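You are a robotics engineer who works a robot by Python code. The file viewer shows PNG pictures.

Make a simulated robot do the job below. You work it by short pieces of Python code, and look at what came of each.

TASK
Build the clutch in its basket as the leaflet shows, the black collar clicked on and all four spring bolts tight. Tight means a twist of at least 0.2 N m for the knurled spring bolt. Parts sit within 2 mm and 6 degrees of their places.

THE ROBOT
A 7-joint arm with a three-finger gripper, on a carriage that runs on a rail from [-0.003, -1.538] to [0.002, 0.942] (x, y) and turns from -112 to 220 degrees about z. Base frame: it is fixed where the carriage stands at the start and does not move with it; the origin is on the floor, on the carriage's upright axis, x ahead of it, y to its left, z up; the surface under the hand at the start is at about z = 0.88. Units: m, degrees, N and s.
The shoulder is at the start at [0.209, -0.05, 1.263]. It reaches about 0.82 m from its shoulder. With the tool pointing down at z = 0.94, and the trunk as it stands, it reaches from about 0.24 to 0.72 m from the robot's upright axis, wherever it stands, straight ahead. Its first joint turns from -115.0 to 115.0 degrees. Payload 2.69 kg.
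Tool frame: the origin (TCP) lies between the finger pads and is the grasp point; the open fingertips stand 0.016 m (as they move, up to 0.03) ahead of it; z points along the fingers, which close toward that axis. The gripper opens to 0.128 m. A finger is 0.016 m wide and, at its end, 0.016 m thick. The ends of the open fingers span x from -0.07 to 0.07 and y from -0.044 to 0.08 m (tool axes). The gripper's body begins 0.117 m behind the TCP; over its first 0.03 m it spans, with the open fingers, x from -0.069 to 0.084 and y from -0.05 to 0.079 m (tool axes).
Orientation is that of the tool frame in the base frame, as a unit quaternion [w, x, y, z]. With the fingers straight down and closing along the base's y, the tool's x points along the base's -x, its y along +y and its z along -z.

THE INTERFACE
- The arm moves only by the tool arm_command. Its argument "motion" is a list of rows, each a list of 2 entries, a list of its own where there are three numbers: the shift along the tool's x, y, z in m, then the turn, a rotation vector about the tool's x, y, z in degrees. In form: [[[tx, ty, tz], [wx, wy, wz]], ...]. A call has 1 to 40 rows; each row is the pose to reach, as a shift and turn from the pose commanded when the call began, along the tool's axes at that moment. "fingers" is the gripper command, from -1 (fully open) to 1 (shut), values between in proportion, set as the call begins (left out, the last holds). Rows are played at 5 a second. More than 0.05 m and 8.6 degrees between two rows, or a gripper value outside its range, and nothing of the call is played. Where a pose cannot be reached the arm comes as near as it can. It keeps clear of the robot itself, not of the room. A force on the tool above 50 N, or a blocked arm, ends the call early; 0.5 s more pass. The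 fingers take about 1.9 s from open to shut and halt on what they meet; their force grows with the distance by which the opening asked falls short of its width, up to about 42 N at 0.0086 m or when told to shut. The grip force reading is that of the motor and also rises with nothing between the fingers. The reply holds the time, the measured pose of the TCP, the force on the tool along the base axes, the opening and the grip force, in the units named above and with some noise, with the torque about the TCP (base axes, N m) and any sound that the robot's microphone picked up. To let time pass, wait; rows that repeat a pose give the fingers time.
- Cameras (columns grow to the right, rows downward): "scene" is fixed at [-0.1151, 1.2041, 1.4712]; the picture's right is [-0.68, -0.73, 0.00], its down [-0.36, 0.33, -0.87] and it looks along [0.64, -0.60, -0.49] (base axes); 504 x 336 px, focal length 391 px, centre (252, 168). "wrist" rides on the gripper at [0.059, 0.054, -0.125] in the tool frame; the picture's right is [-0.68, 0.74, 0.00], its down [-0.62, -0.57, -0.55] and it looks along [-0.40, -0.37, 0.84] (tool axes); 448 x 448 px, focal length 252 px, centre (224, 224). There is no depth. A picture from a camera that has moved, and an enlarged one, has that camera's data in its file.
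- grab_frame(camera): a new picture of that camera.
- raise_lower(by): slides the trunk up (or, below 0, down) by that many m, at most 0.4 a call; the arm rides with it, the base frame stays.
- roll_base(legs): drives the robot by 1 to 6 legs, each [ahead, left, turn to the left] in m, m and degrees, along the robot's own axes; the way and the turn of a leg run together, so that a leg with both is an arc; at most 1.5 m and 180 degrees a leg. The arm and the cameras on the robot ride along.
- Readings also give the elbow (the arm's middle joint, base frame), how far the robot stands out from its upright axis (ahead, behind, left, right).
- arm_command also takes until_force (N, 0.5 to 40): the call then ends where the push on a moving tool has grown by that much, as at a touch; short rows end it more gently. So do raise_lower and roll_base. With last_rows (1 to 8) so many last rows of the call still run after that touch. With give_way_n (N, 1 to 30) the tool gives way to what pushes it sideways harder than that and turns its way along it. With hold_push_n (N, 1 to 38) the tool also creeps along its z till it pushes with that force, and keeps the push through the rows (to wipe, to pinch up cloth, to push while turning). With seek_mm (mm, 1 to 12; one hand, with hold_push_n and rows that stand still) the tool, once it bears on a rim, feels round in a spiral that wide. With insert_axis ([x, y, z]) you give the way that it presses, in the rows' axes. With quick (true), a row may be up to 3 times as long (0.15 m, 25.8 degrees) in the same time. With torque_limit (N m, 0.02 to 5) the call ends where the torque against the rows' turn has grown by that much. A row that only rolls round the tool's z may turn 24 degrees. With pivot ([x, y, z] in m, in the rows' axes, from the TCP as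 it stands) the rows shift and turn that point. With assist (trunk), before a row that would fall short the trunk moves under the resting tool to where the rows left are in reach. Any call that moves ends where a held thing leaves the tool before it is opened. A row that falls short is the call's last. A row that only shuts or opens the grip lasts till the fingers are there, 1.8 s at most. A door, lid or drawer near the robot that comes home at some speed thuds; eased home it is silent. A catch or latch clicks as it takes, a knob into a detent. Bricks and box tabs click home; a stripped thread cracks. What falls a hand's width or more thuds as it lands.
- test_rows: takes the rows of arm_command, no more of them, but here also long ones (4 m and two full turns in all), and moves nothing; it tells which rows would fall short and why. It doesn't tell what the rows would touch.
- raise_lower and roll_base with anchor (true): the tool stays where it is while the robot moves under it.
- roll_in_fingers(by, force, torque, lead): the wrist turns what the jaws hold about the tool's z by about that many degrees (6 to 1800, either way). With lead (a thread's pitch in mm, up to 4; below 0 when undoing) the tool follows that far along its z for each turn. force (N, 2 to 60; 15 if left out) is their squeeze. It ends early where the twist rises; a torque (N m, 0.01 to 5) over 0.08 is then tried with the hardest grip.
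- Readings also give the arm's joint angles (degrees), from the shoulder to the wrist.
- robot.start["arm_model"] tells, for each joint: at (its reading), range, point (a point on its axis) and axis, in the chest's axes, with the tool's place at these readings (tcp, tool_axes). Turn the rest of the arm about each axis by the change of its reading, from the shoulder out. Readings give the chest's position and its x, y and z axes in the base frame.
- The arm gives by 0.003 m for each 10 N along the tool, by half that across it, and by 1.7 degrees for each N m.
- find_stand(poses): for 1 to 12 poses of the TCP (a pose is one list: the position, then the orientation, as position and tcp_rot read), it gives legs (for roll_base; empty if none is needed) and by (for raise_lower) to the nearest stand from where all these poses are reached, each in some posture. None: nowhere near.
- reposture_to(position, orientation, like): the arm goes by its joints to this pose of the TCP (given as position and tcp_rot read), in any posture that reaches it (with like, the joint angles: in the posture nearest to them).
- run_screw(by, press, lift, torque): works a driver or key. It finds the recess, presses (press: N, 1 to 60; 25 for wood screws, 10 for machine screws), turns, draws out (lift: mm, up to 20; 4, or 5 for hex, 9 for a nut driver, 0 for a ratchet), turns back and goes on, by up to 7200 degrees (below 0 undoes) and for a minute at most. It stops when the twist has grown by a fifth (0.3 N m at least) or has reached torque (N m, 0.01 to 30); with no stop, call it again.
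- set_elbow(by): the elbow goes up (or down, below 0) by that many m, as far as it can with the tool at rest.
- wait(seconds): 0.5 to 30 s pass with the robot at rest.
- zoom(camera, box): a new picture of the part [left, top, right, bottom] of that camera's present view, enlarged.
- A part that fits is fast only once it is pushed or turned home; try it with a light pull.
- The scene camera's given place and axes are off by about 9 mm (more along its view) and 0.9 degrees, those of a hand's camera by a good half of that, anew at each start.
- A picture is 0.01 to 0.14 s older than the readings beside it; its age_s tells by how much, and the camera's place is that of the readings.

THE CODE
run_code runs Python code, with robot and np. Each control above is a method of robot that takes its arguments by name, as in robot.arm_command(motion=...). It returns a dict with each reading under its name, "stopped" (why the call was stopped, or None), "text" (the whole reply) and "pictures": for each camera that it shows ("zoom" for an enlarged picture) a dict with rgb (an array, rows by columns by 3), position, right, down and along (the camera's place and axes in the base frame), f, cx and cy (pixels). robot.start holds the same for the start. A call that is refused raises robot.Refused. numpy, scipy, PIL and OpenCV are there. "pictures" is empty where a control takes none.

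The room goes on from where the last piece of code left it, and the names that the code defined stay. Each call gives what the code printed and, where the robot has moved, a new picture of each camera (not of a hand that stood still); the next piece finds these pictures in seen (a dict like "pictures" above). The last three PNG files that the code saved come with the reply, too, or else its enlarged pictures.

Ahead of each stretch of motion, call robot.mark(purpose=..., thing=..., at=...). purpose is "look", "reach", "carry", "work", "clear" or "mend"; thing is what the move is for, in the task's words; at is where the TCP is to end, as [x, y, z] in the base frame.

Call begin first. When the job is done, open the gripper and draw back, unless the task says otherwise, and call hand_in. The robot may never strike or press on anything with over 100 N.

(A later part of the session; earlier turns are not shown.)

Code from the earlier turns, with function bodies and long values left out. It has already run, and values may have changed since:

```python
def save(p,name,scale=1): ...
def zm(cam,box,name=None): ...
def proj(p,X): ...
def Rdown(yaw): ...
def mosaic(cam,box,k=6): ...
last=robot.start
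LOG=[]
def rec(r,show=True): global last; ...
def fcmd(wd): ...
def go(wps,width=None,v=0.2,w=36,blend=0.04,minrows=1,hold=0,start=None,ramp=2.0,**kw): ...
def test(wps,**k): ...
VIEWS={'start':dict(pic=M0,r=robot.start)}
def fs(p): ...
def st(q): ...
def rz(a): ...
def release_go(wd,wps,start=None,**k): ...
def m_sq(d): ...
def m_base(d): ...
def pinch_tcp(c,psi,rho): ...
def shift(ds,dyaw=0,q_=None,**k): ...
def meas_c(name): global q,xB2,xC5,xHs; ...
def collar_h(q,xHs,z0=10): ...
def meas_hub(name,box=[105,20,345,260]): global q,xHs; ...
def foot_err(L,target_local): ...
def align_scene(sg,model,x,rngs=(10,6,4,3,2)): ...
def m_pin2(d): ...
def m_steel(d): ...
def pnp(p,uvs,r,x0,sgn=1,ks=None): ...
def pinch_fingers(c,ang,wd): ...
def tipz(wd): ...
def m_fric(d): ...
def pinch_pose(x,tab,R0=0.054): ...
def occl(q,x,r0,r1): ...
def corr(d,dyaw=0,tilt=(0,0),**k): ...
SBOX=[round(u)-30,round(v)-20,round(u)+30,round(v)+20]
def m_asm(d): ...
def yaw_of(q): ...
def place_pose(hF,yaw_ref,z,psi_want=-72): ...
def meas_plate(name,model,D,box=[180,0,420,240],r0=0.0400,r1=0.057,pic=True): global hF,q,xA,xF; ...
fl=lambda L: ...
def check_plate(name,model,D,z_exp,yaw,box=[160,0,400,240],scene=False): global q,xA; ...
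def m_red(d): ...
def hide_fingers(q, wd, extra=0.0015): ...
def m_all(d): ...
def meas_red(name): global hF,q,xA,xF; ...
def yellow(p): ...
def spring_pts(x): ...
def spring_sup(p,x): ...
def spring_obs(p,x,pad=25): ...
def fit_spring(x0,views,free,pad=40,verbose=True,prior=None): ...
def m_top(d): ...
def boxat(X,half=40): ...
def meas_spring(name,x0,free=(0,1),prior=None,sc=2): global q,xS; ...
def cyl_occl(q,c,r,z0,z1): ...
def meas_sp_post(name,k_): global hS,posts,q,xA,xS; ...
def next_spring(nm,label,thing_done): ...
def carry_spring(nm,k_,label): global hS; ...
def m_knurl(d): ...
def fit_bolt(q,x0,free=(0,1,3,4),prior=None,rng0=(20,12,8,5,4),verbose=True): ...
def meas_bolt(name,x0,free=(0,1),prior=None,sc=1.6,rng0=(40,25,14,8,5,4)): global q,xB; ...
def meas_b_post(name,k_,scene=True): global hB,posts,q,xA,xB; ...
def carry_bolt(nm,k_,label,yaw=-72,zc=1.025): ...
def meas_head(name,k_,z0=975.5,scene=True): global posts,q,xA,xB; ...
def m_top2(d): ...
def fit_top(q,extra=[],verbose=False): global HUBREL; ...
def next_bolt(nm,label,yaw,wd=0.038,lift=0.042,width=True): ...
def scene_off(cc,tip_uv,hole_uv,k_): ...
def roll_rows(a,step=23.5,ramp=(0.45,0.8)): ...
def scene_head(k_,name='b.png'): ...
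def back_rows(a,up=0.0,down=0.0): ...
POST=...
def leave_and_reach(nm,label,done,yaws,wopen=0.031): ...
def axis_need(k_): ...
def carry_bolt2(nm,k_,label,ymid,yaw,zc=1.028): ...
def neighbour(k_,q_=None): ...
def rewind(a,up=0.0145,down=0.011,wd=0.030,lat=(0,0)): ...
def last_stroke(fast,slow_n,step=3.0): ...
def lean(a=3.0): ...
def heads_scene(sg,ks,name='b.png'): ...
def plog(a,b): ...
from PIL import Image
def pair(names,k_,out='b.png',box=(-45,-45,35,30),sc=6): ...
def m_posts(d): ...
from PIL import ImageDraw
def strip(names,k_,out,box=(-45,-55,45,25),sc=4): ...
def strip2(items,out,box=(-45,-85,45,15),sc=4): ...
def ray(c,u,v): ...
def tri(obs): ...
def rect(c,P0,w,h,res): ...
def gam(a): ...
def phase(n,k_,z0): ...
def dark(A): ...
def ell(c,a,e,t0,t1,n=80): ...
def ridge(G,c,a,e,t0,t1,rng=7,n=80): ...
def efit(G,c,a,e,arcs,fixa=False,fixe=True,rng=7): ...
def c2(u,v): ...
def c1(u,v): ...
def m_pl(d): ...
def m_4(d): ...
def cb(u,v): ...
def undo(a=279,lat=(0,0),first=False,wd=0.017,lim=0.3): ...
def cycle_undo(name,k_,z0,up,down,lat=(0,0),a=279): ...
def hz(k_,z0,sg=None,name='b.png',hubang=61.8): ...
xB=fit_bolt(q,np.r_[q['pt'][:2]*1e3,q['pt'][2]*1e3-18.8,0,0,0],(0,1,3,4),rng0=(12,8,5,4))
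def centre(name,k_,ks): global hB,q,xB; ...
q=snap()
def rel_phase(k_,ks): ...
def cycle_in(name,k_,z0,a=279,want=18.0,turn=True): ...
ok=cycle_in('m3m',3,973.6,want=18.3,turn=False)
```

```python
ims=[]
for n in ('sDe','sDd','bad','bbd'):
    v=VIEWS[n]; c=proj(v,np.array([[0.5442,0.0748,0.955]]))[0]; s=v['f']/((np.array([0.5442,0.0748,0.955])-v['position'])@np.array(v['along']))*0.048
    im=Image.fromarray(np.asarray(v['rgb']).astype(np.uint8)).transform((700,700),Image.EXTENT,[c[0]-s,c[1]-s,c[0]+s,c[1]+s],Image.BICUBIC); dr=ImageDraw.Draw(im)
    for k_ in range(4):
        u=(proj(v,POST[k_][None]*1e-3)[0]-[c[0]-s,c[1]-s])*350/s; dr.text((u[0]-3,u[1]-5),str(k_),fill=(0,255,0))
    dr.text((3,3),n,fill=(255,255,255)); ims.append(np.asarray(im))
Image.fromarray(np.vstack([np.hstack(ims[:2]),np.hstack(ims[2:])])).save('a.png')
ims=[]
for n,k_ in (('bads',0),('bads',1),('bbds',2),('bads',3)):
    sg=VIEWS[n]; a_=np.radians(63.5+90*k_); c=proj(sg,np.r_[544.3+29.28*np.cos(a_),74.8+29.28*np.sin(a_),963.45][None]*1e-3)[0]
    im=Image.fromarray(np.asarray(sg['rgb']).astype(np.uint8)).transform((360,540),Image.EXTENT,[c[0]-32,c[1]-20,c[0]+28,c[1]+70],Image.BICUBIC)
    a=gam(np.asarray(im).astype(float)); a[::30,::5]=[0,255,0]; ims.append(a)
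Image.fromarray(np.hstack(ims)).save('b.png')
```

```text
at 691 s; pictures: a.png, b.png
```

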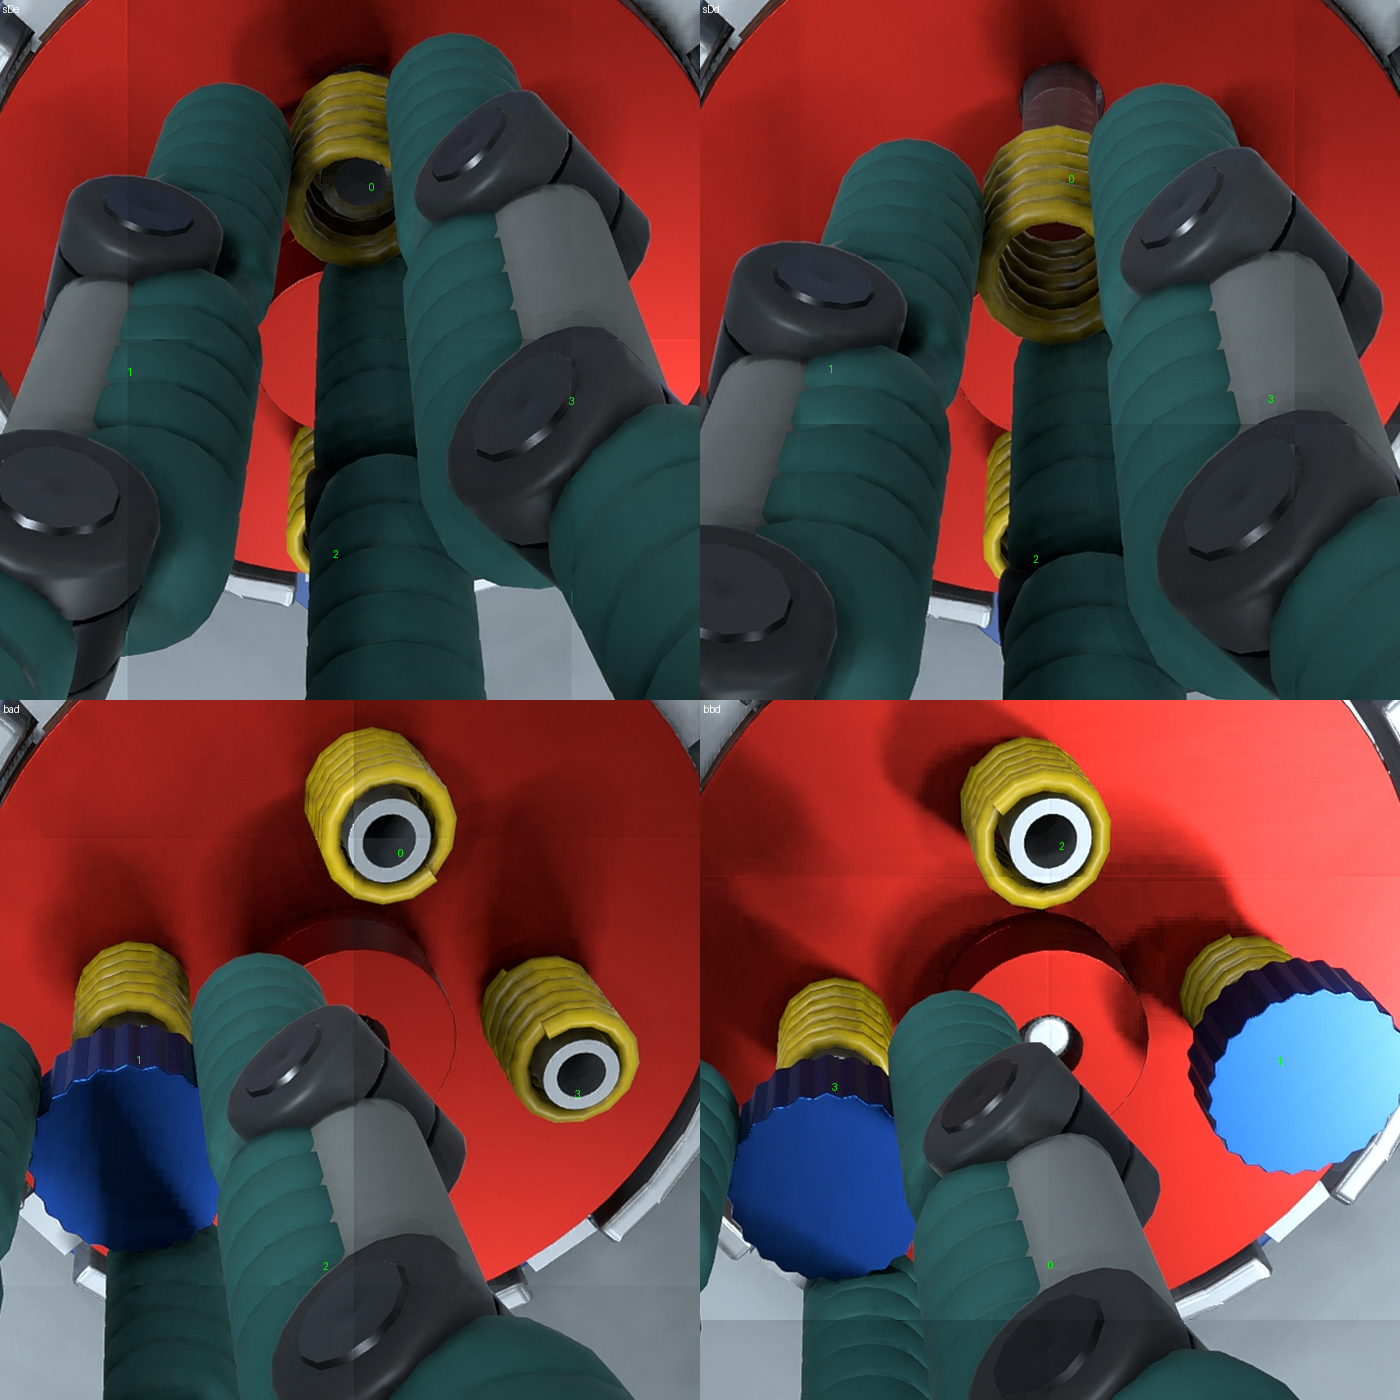

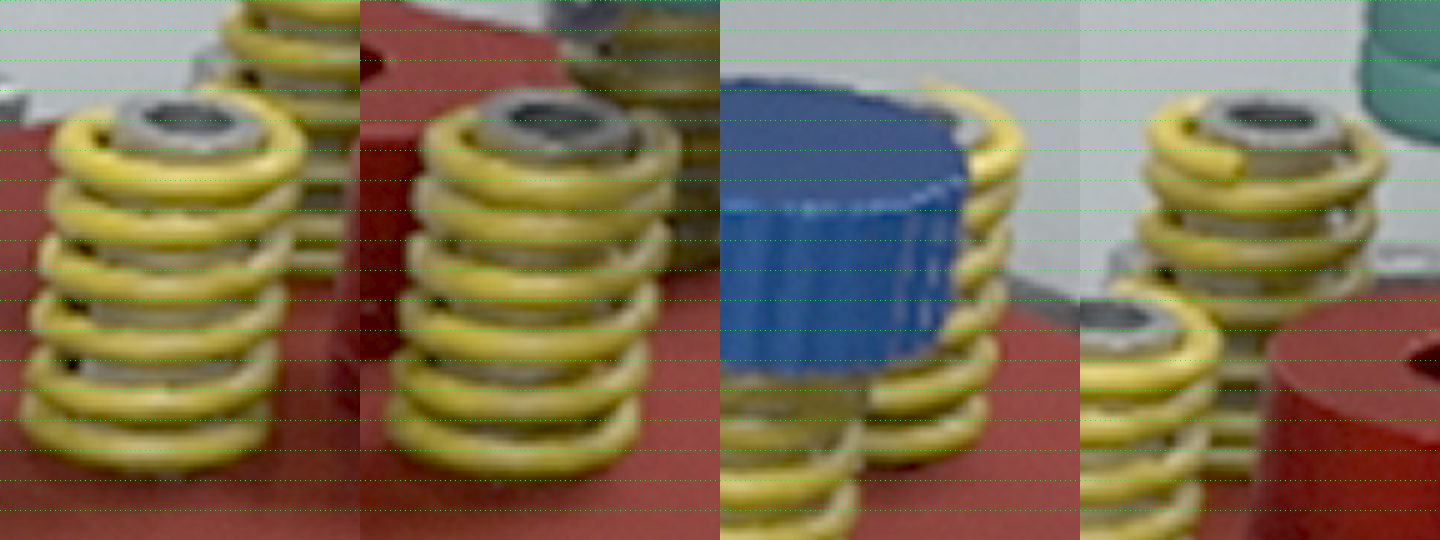

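```python
k0=xB[5]
rec(robot.arm_command(motion=[[[0,0,0],[0,0,2.0*(i+1)]] for i in range(5)]+[[[0,0,0],[0,0,10.0]]],fingers=1.0,torque_limit=0.58))
meas_head('m3p',3,974.5,scene=False); print('bolt turned',(k0-xB[5])%15)
```

```text
t 692.3 pos [0.5702 0.06   0.9916] yaw/ry/rx [172.09  -0.24   0.21] F [-0.7, 1.4, -0.2] M [-0.05, 0.01, 0.29] w 0.0243 ff 42.0 stop None
    joint angles: [5.2, 33.2, 51.1, 72.4, -17.7, 66.3, 129.6] | joints allow a turn about the tool's z of: [50.0, -310.0] | trunk travel left (down, up): [-0.834, 0.156] | robot x, y, heading: [0.0009, 0.3722, -1.5]
post points seen 0
bolt [570.42  59.48 975.01  -0.45  -0.55  -1.8 ] inl 96 / 105
hub [544.98  74.24 916.65   0.45   0.34 -71.25  -2.88   0.    -0.  ] head top - post top [-0.41 -0.13 11.38] head top - TCP [  0.37   0.31 -16.35]
bolt turned 1.118608814683712
at 692 s; pictures: scene, wrist, a.png
```

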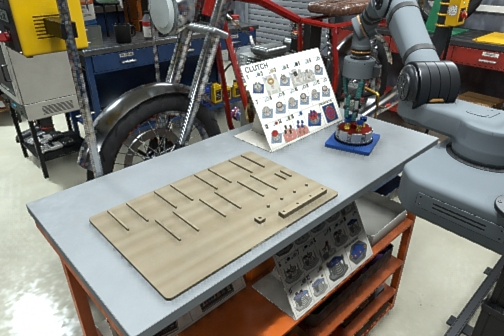

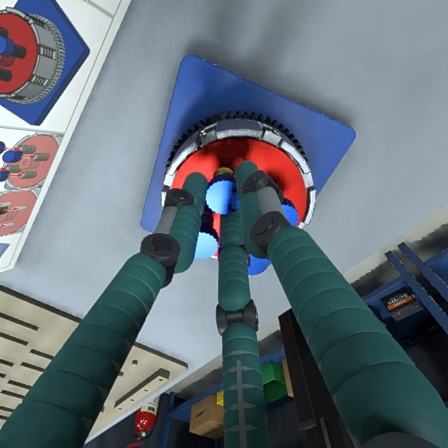

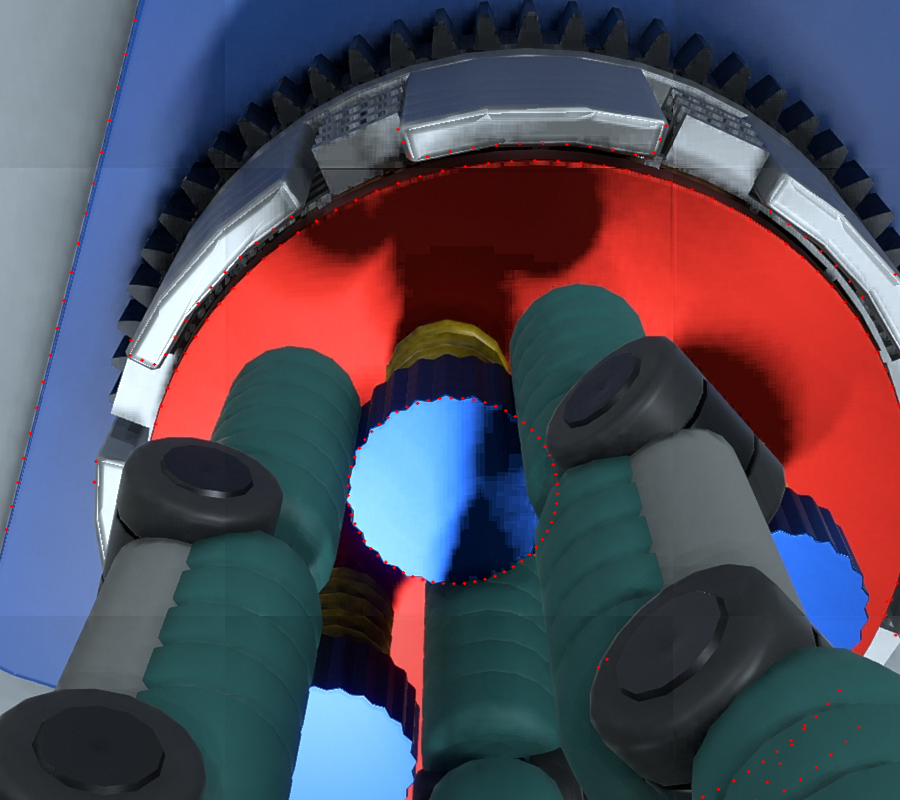

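```python
l=q['Rt'].T@np.array([0.2,0.2,0])*1e-3
rec(robot.arm_command(motion=[[[0,0,0],[0,0,-0.6]],[[l[0],l[1],-0.0012],[0,0,-7]],[[l[0],l[1],-0.0024],[0,0,-13]],[[l[0],l[1],-0.0024],[0,0,-13]]],fingers=fcmd(0.029)))
meas_head('m3q',3,974.7,scene=False); k0=xB[5]
e=xB[:2]-q['pt'][:2]*1e3; l=q['Rt'].T@np.array([0.5*e[0],0.5*e[1],0])*1e-3
rec(robot.arm_command(motion=[[l.tolist(),[0,0,0]]]+[[l.tolist(),[0,0,a]] for a in (0,1,2,3,4,5,6)],fingers=1.0,torque_limit=0.55))
meas_head('m3r',3,974.7,scene=False); print('bolt turned',(k0-xB[5]+5)%15-5)
```

```text
t 693.3 pos [0.5696 0.0593 0.9934] yaw/ry/rx [-175.3     0.01    0.34] F [-0.1, 0.3, 0.4] M [-0.02, 0.04, 0.02] w 0.029 ff 0.1 stop None
    joint angles: [6.8, 31.1, 50.5, 73.0, -17.8, 66.4, 117.6] | joints allow a turn about the tool's z of: [60.0, -300.0] | trunk travel left (down, up): [-0.834, 0.156] | robot x, y, heading: [0.0009, 0.3722, -1.5]
post points seen 0
bolt [570.56  59.57 973.75  -0.25  -0.73  -1.71] inl 160 / 179
hub [545.29  74.2  915.63   0.37   0.17 -71.21  -2.88   0.    -0.  ] head top - post top [-0.46 -0.09 11.05] head top - TCP [  0.39   0.82 -19.27]
t 697.5 pos [0.57   0.0598 0.9933] yaw/ry/rx [179.2    0.11   0.  ] F [-2.0, -2.6, 2.2] M [0.0, 0.03, 0.39] w 0.0244 ff 42.2 stop None
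    joint angles: [5.9, 31.9, 50.8, 72.5, -18.4, 66.6, 123.5] | joints allow a turn about the tool's z of: [60.0, -310.0] | trunk travel left (down, up): [-0.834, 0.156] | robot x, y, heading: [0.0009, 0.3722, -1.5]
post points seen 0
bolt [571.06  59.51 973.85  -0.51  -0.6   -1.94] inl 112 / 124
hub [545.79  74.14 915.99   0.4    0.23 -71.32  -2.88   0.    -0.  ] head top - post top [-0.48 -0.01 10.82] head top - TCP [  0.11   0.28 -18.95]
bolt turned 0.23581452167169026
at 697 s; pictures: scene, wrist, a.png
```

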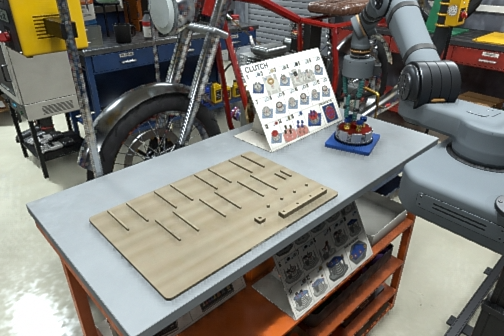

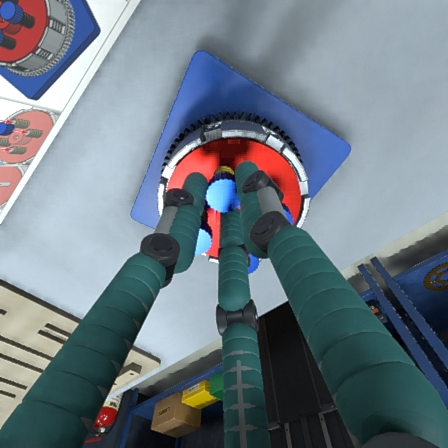

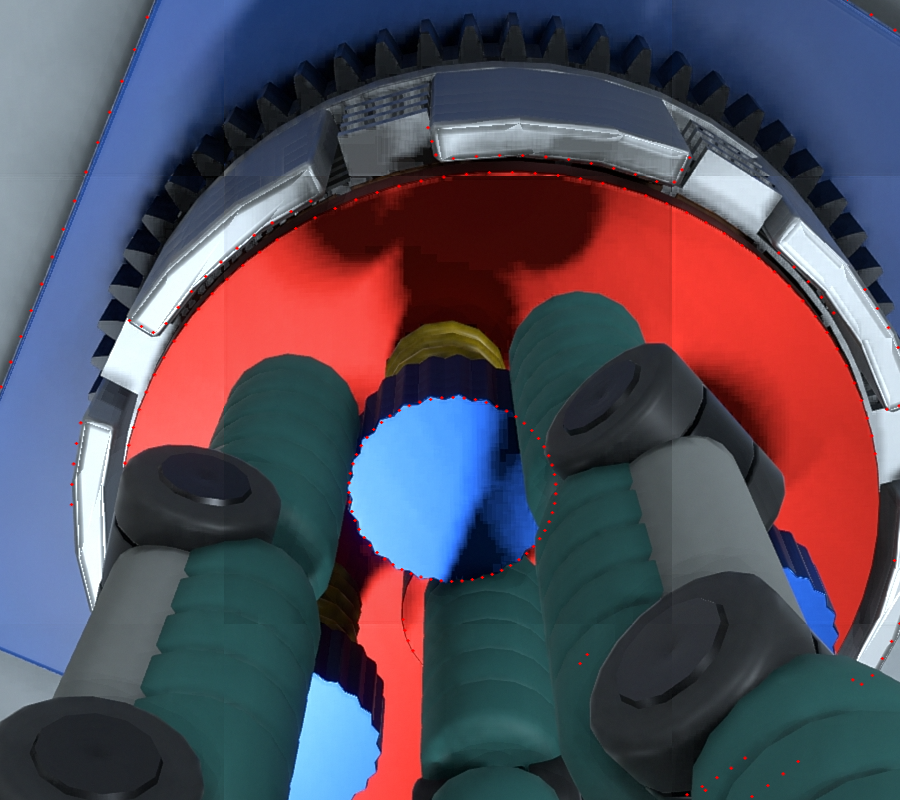

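```python
VIEWS['m3rs']=fs(zm('scene',SBOX))
def spr(items,out):
    ims=[]
    for n,k_ in items:
        sg=VIEWS[n]; a_=np.radians(62+90*k_); c=proj(sg,np.r_[544.3+29.28*np.cos(a_),74.8+29.28*np.sin(a_),963.45][None]*1e-3)[0]
        im=Image.fromarray(np.asarray(sg['rgb']).astype(np.uint8)).transform((240,360),Image.EXTENT,[c[0]-32,c[1]-20,c[0]+28,c[1]+70],Image.BICUBIC)
        a=gam(np.asarray(im).astype(float)); a[::20,::6]=[0,255,0]; im=Image.fromarray(a); ImageDraw.Draw(im).text((3,3),n+' %d'%k_,fill=(255,0,0)); ims.append(np.asarray(im))
    while len(ims)%6: ims.append(ims[0]*0)
    Image.fromarray(np.vstack([np.hstack(ims[i:i+6]) for i in range(0,len(ims),6)])).save(out)
spr([(n,3) for n in ('bads','bbgs','bbjs','bbls','bcds','s3heads','s4heads','m3as','m3cs','m3fus','m3hs','m3rs')],'a.png')
spr([(n,2) for n in ('bbds','bcds','bchs','bcjs','bcks','s3heads')]+[(n,0) for n in ('bads','s3heads','s4heads','m3hs')]+[(n,1) for n in ('bads','s4heads')],'b.png')
```

```text
at 697 s; pictures: a.png, b.png
```

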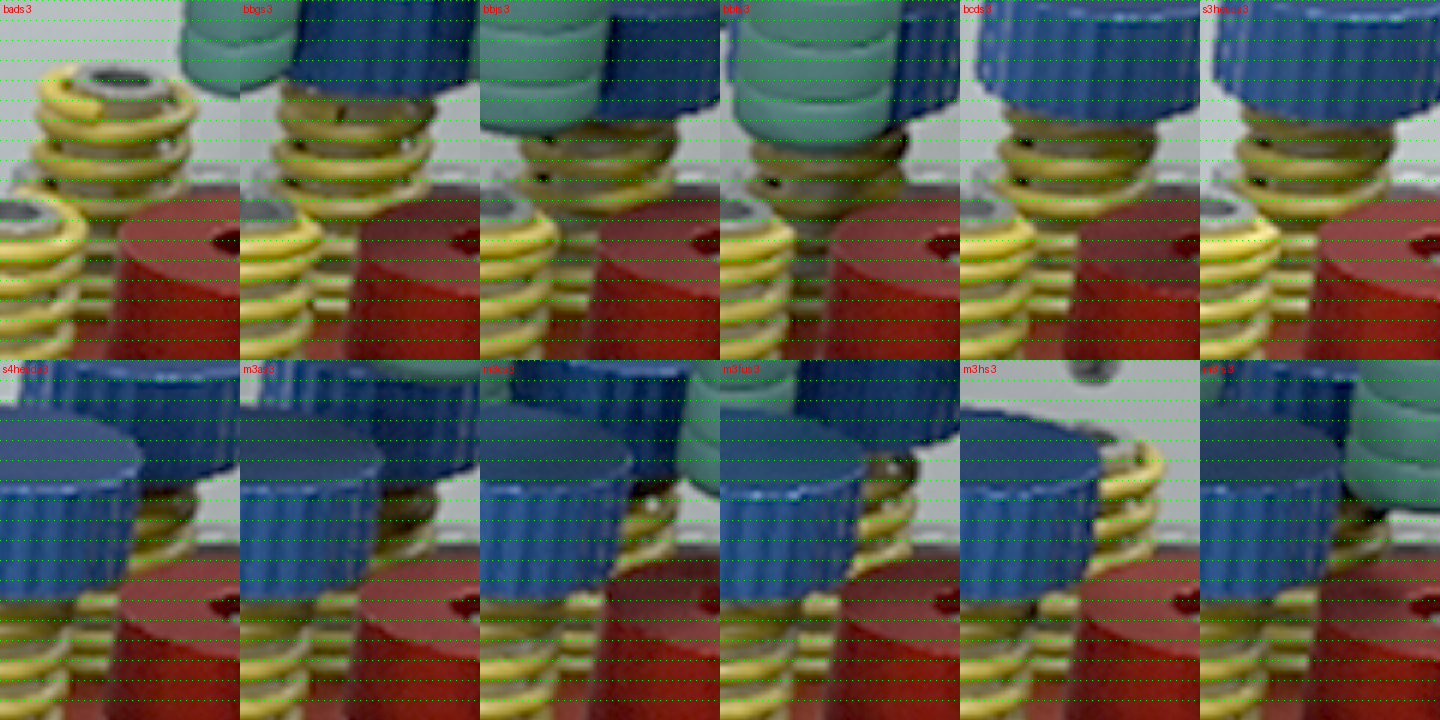

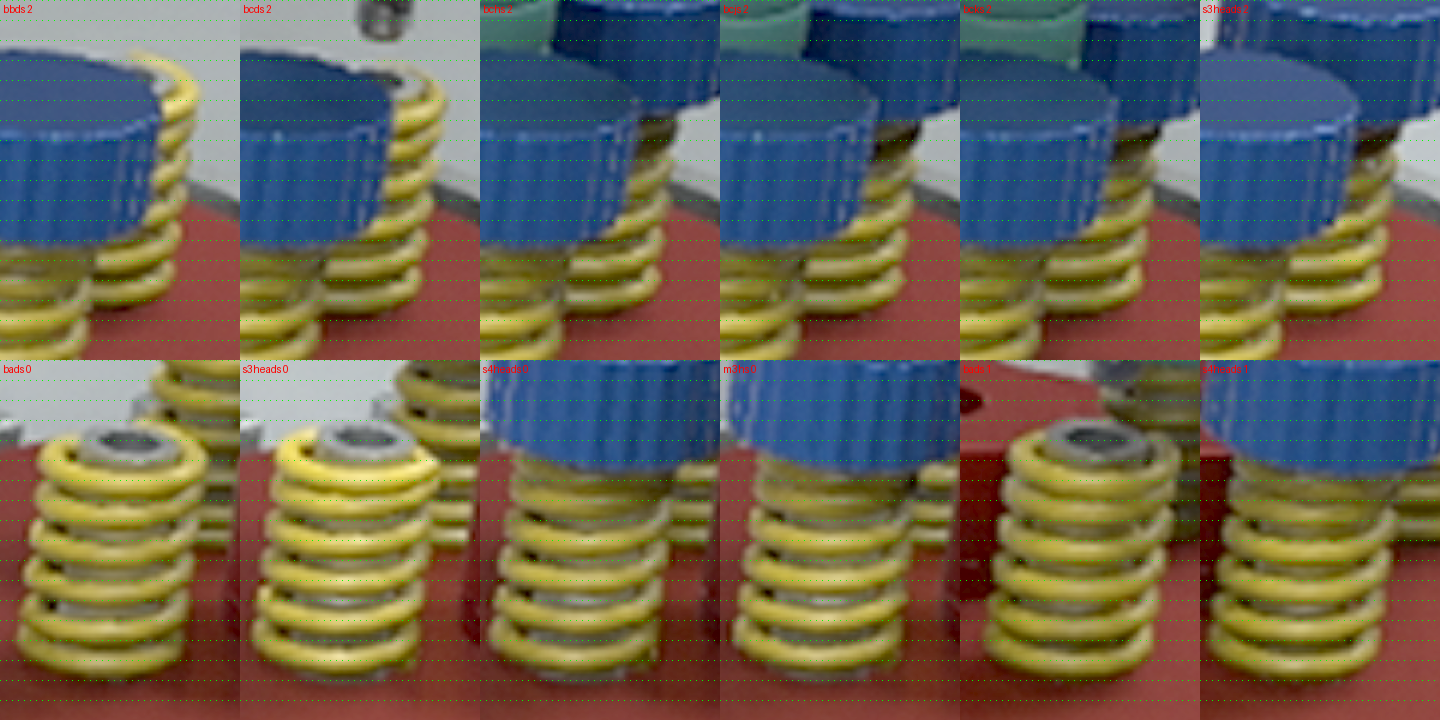

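```python
p0,R0=st(q); Pe=np.array([0.44,0.14,1.13])
robot.mark(purpose='clear',thing='the finished clutch',at=Pe.tolist())
release_go(0.031,[(p0+[0,0,0.03],R0)],start=(p0,R0),v=0.1,hold=0,ramp=1)
wps=[(np.array([0.555,0.068,1.07]),Rdown(-174)),(Pe,Rdown(-150))]
t=test(wps); print(t)
if 'every row' in t: go(wps,width=0.1283,v=0.18,blend=0.04,hold=2,ramp=2)
sg=fs(zm('scene',SBOX)); VIEWS['final']=sg
print(heads_scene(sg,[0,1,2,3]).round(2))
```

```text
t 698.9 pos [0.569  0.0597 1.023 ] yaw/ry/rx [178.63  -0.23   0.11] F [0.1, -0.4, -0.2] M [0.01, -0.01, 0.03] w 0.0306 ff 0.1 stop None
    joint angles: [7.0, 30.9, 47.5, 71.7, -19.4, 71.6, 121.9] | joints allow a turn about the tool's z of: [60.0, -310.0] | trunk travel left (down, up): [-0.834, 0.156] | robot x, y, heading: [0.0009, 0.3722, -1.5]
every row is in reach
t 700.9 pos [0.4425 0.1394 1.1288] yaw/ry/rx [-149.87   -0.05    0.25] F [0.0, -0.4, 0.0] M [-0.02, 0.0, -0.01] w 0.1276 ff 0.1 stop None
    mean force: [-0.32, 0.16, 0.21] | joint angles: [3.5, 39.2, 11.9, 107.0, -19.9, 72.1, 85.8] | joints allow a turn about the tool's z of: [90.0, -280.0] | trunk travel left (down, up): [-0.834, 0.156] | robot x, y, heading: [0.0009, 0.3722, -1.5]
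fit [544.13  74.81 963.08   0.     0.    61.17  13.38  13.22  11.65  11.61] 
 +- [0.13 0.2  0.12 0.   0.   0.16 0.1  0.1  0.11 0.1 ] n [433] inl 361 med 0.31
[544.13  74.81 963.08   0.     0.    61.17  13.38  13.22  11.65  11.61]
at 701 s; pictures: scene, wrist, b.png
```

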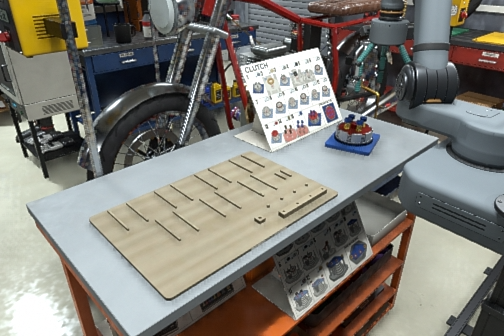

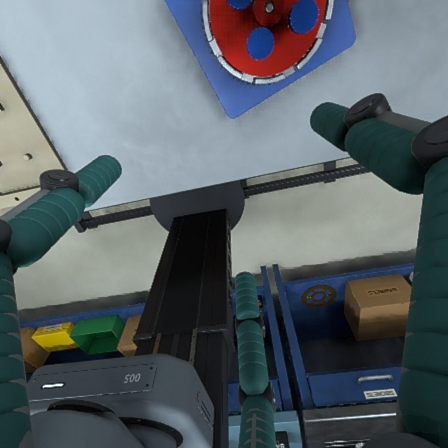

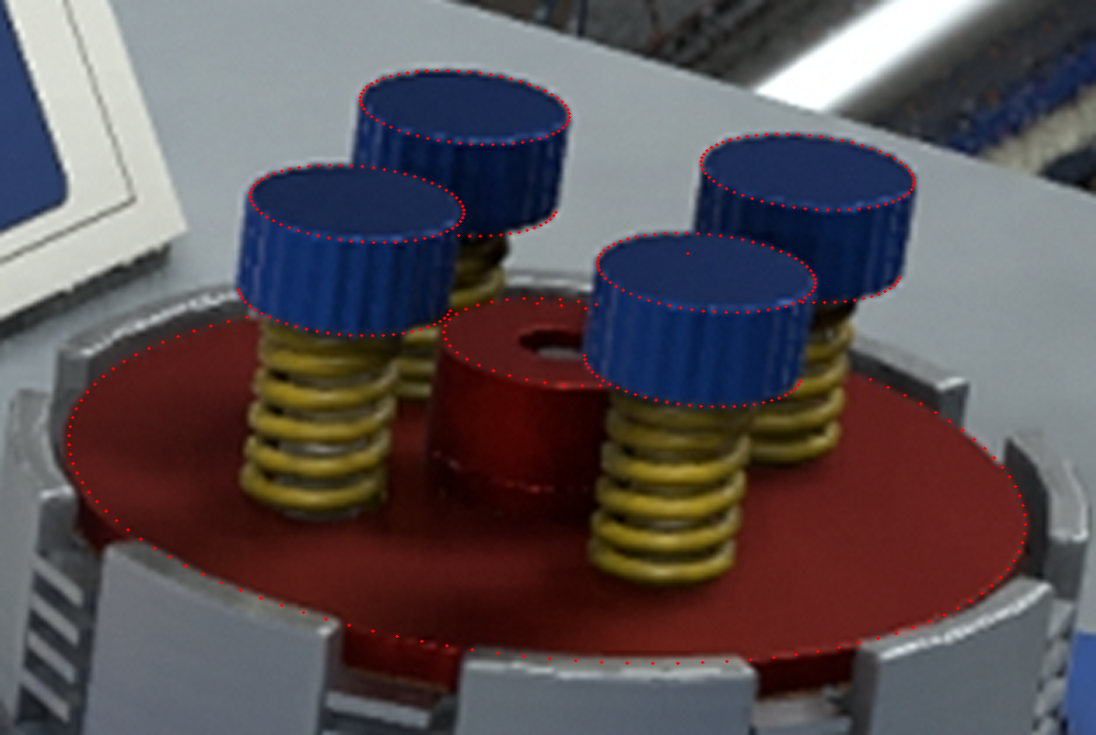

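```python
s=mosaic('scene',[70,40,450,320],3); save(s,'a.png',1.0)
a=np.asarray(robot.start['pictures']['scene']['rgb']).astype(np.uint8); b=np.asarray(robot.grab_frame(camera='scene')['pictures']['scene']['rgb']).astype(np.uint8)
Image.fromarray(np.hstack([a,b])).resize((1512,504),Image.BICUBIC).save('b.png')
save(zm('scene',[322,108,388,160]),'c.png',2.2)
print([ (round(r['time'],1),l) for r in LOG if r.get('text') and r.get('time') for l in r['text'].split('\n') if 'sound' in l.lower() or 'heard' in l.lower()])
```

```text
[(9.9, 'heard: thud'), (124.3, 'heard: snap')]
at 701 s; pictures: a.png, b.png, c.png
```

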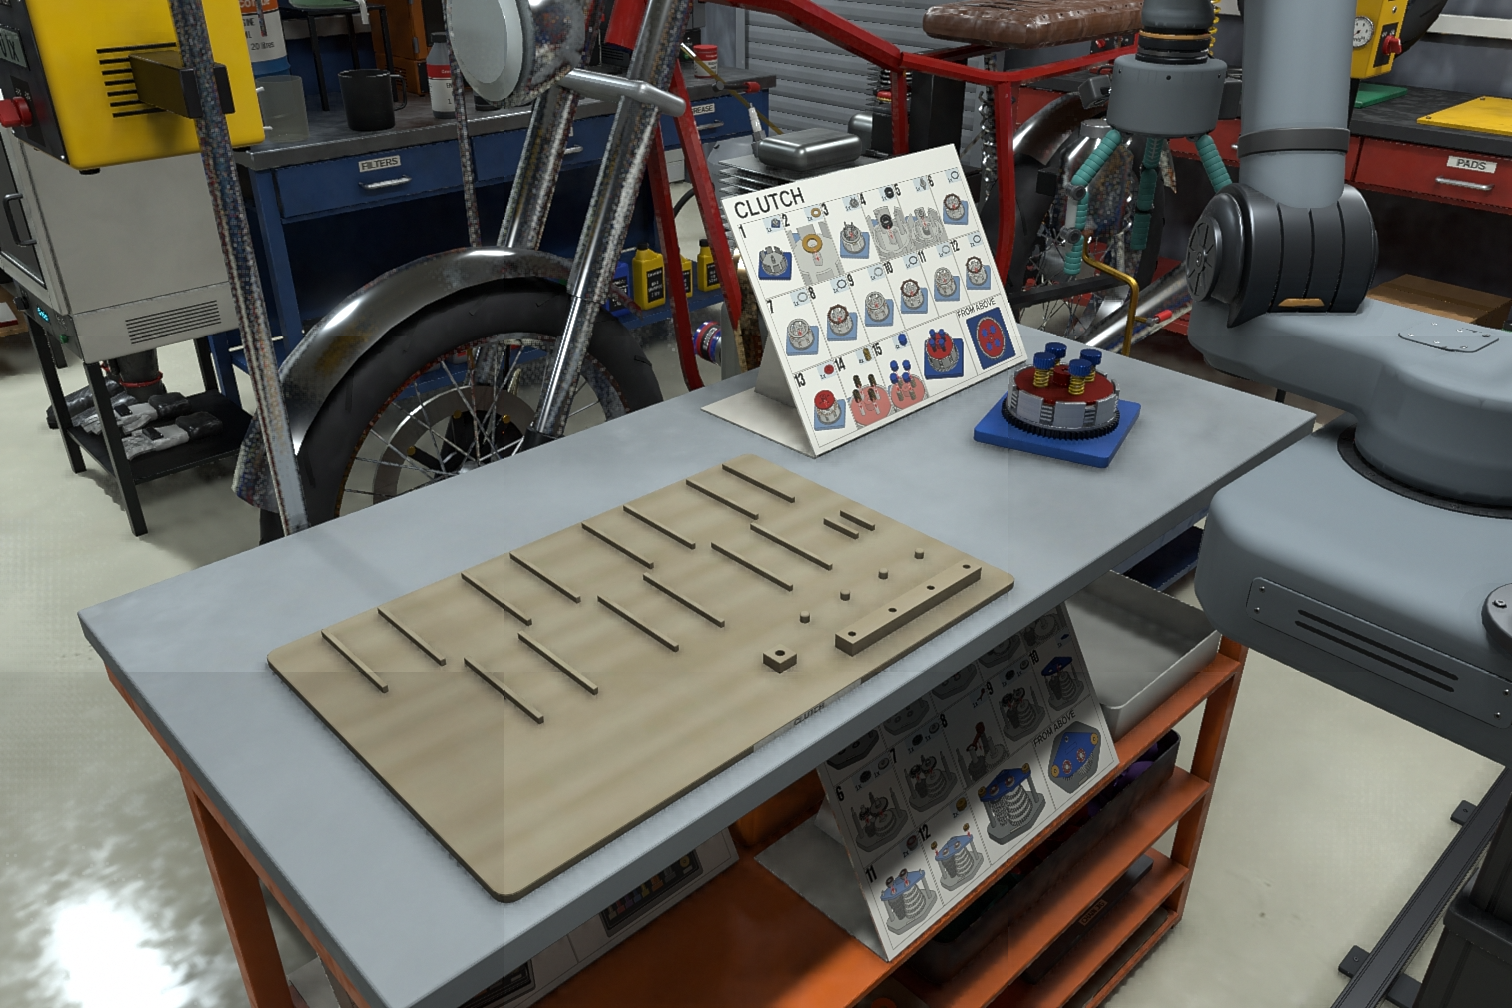

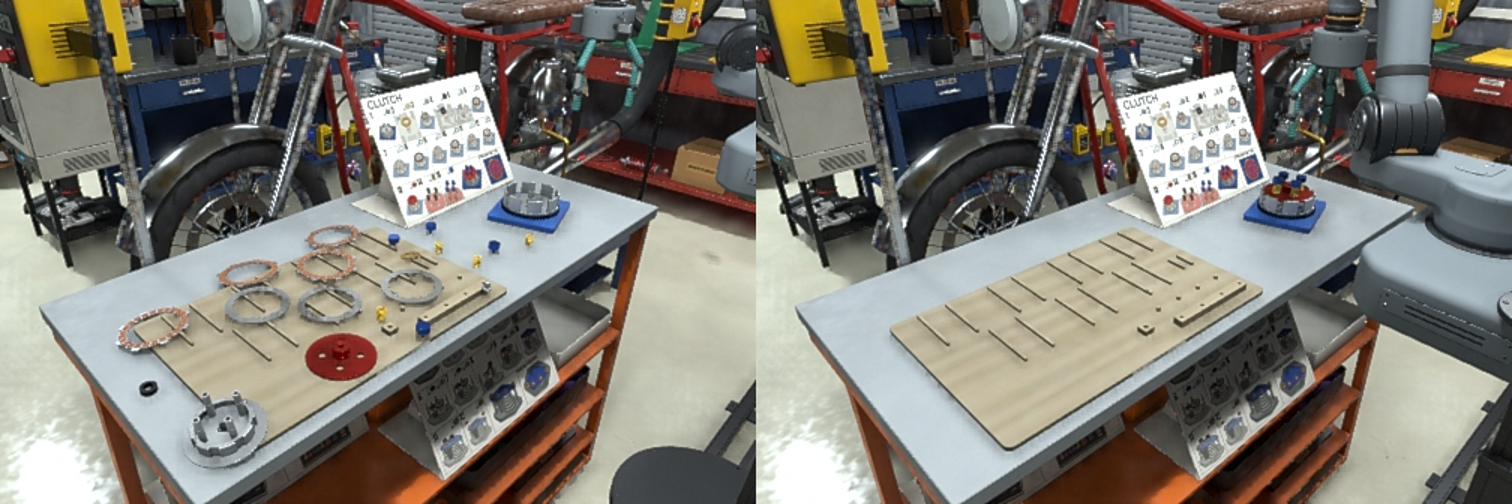

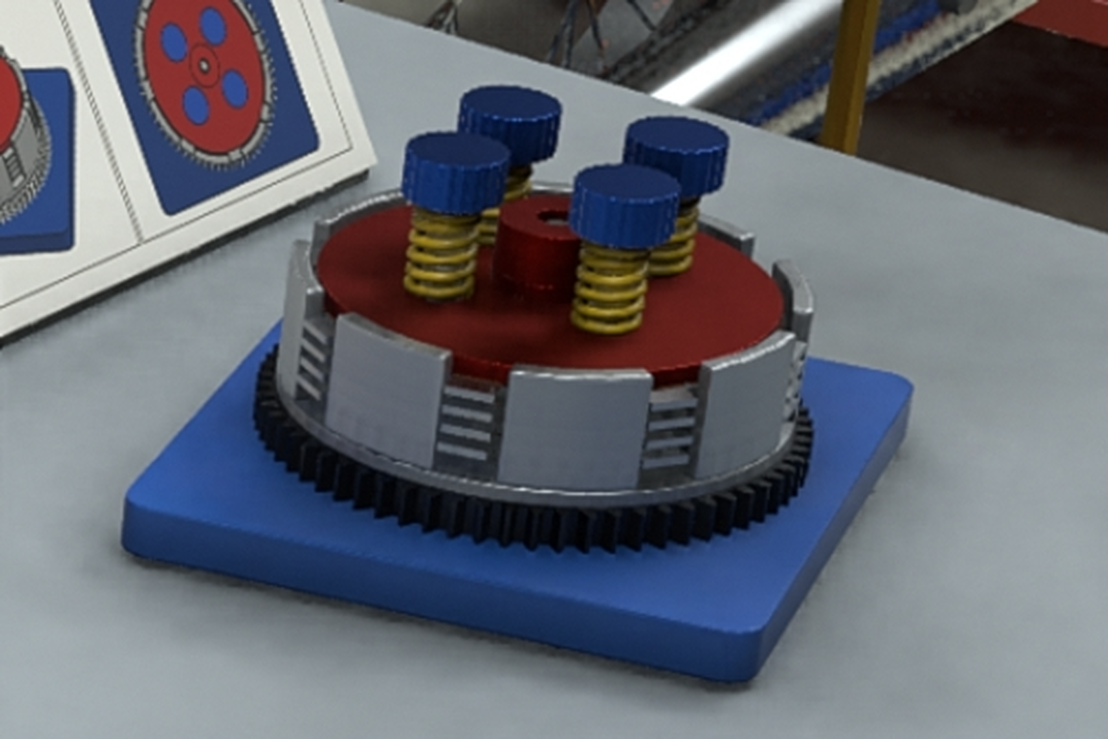

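Request:
hand_in()

```text
Handed in.
```

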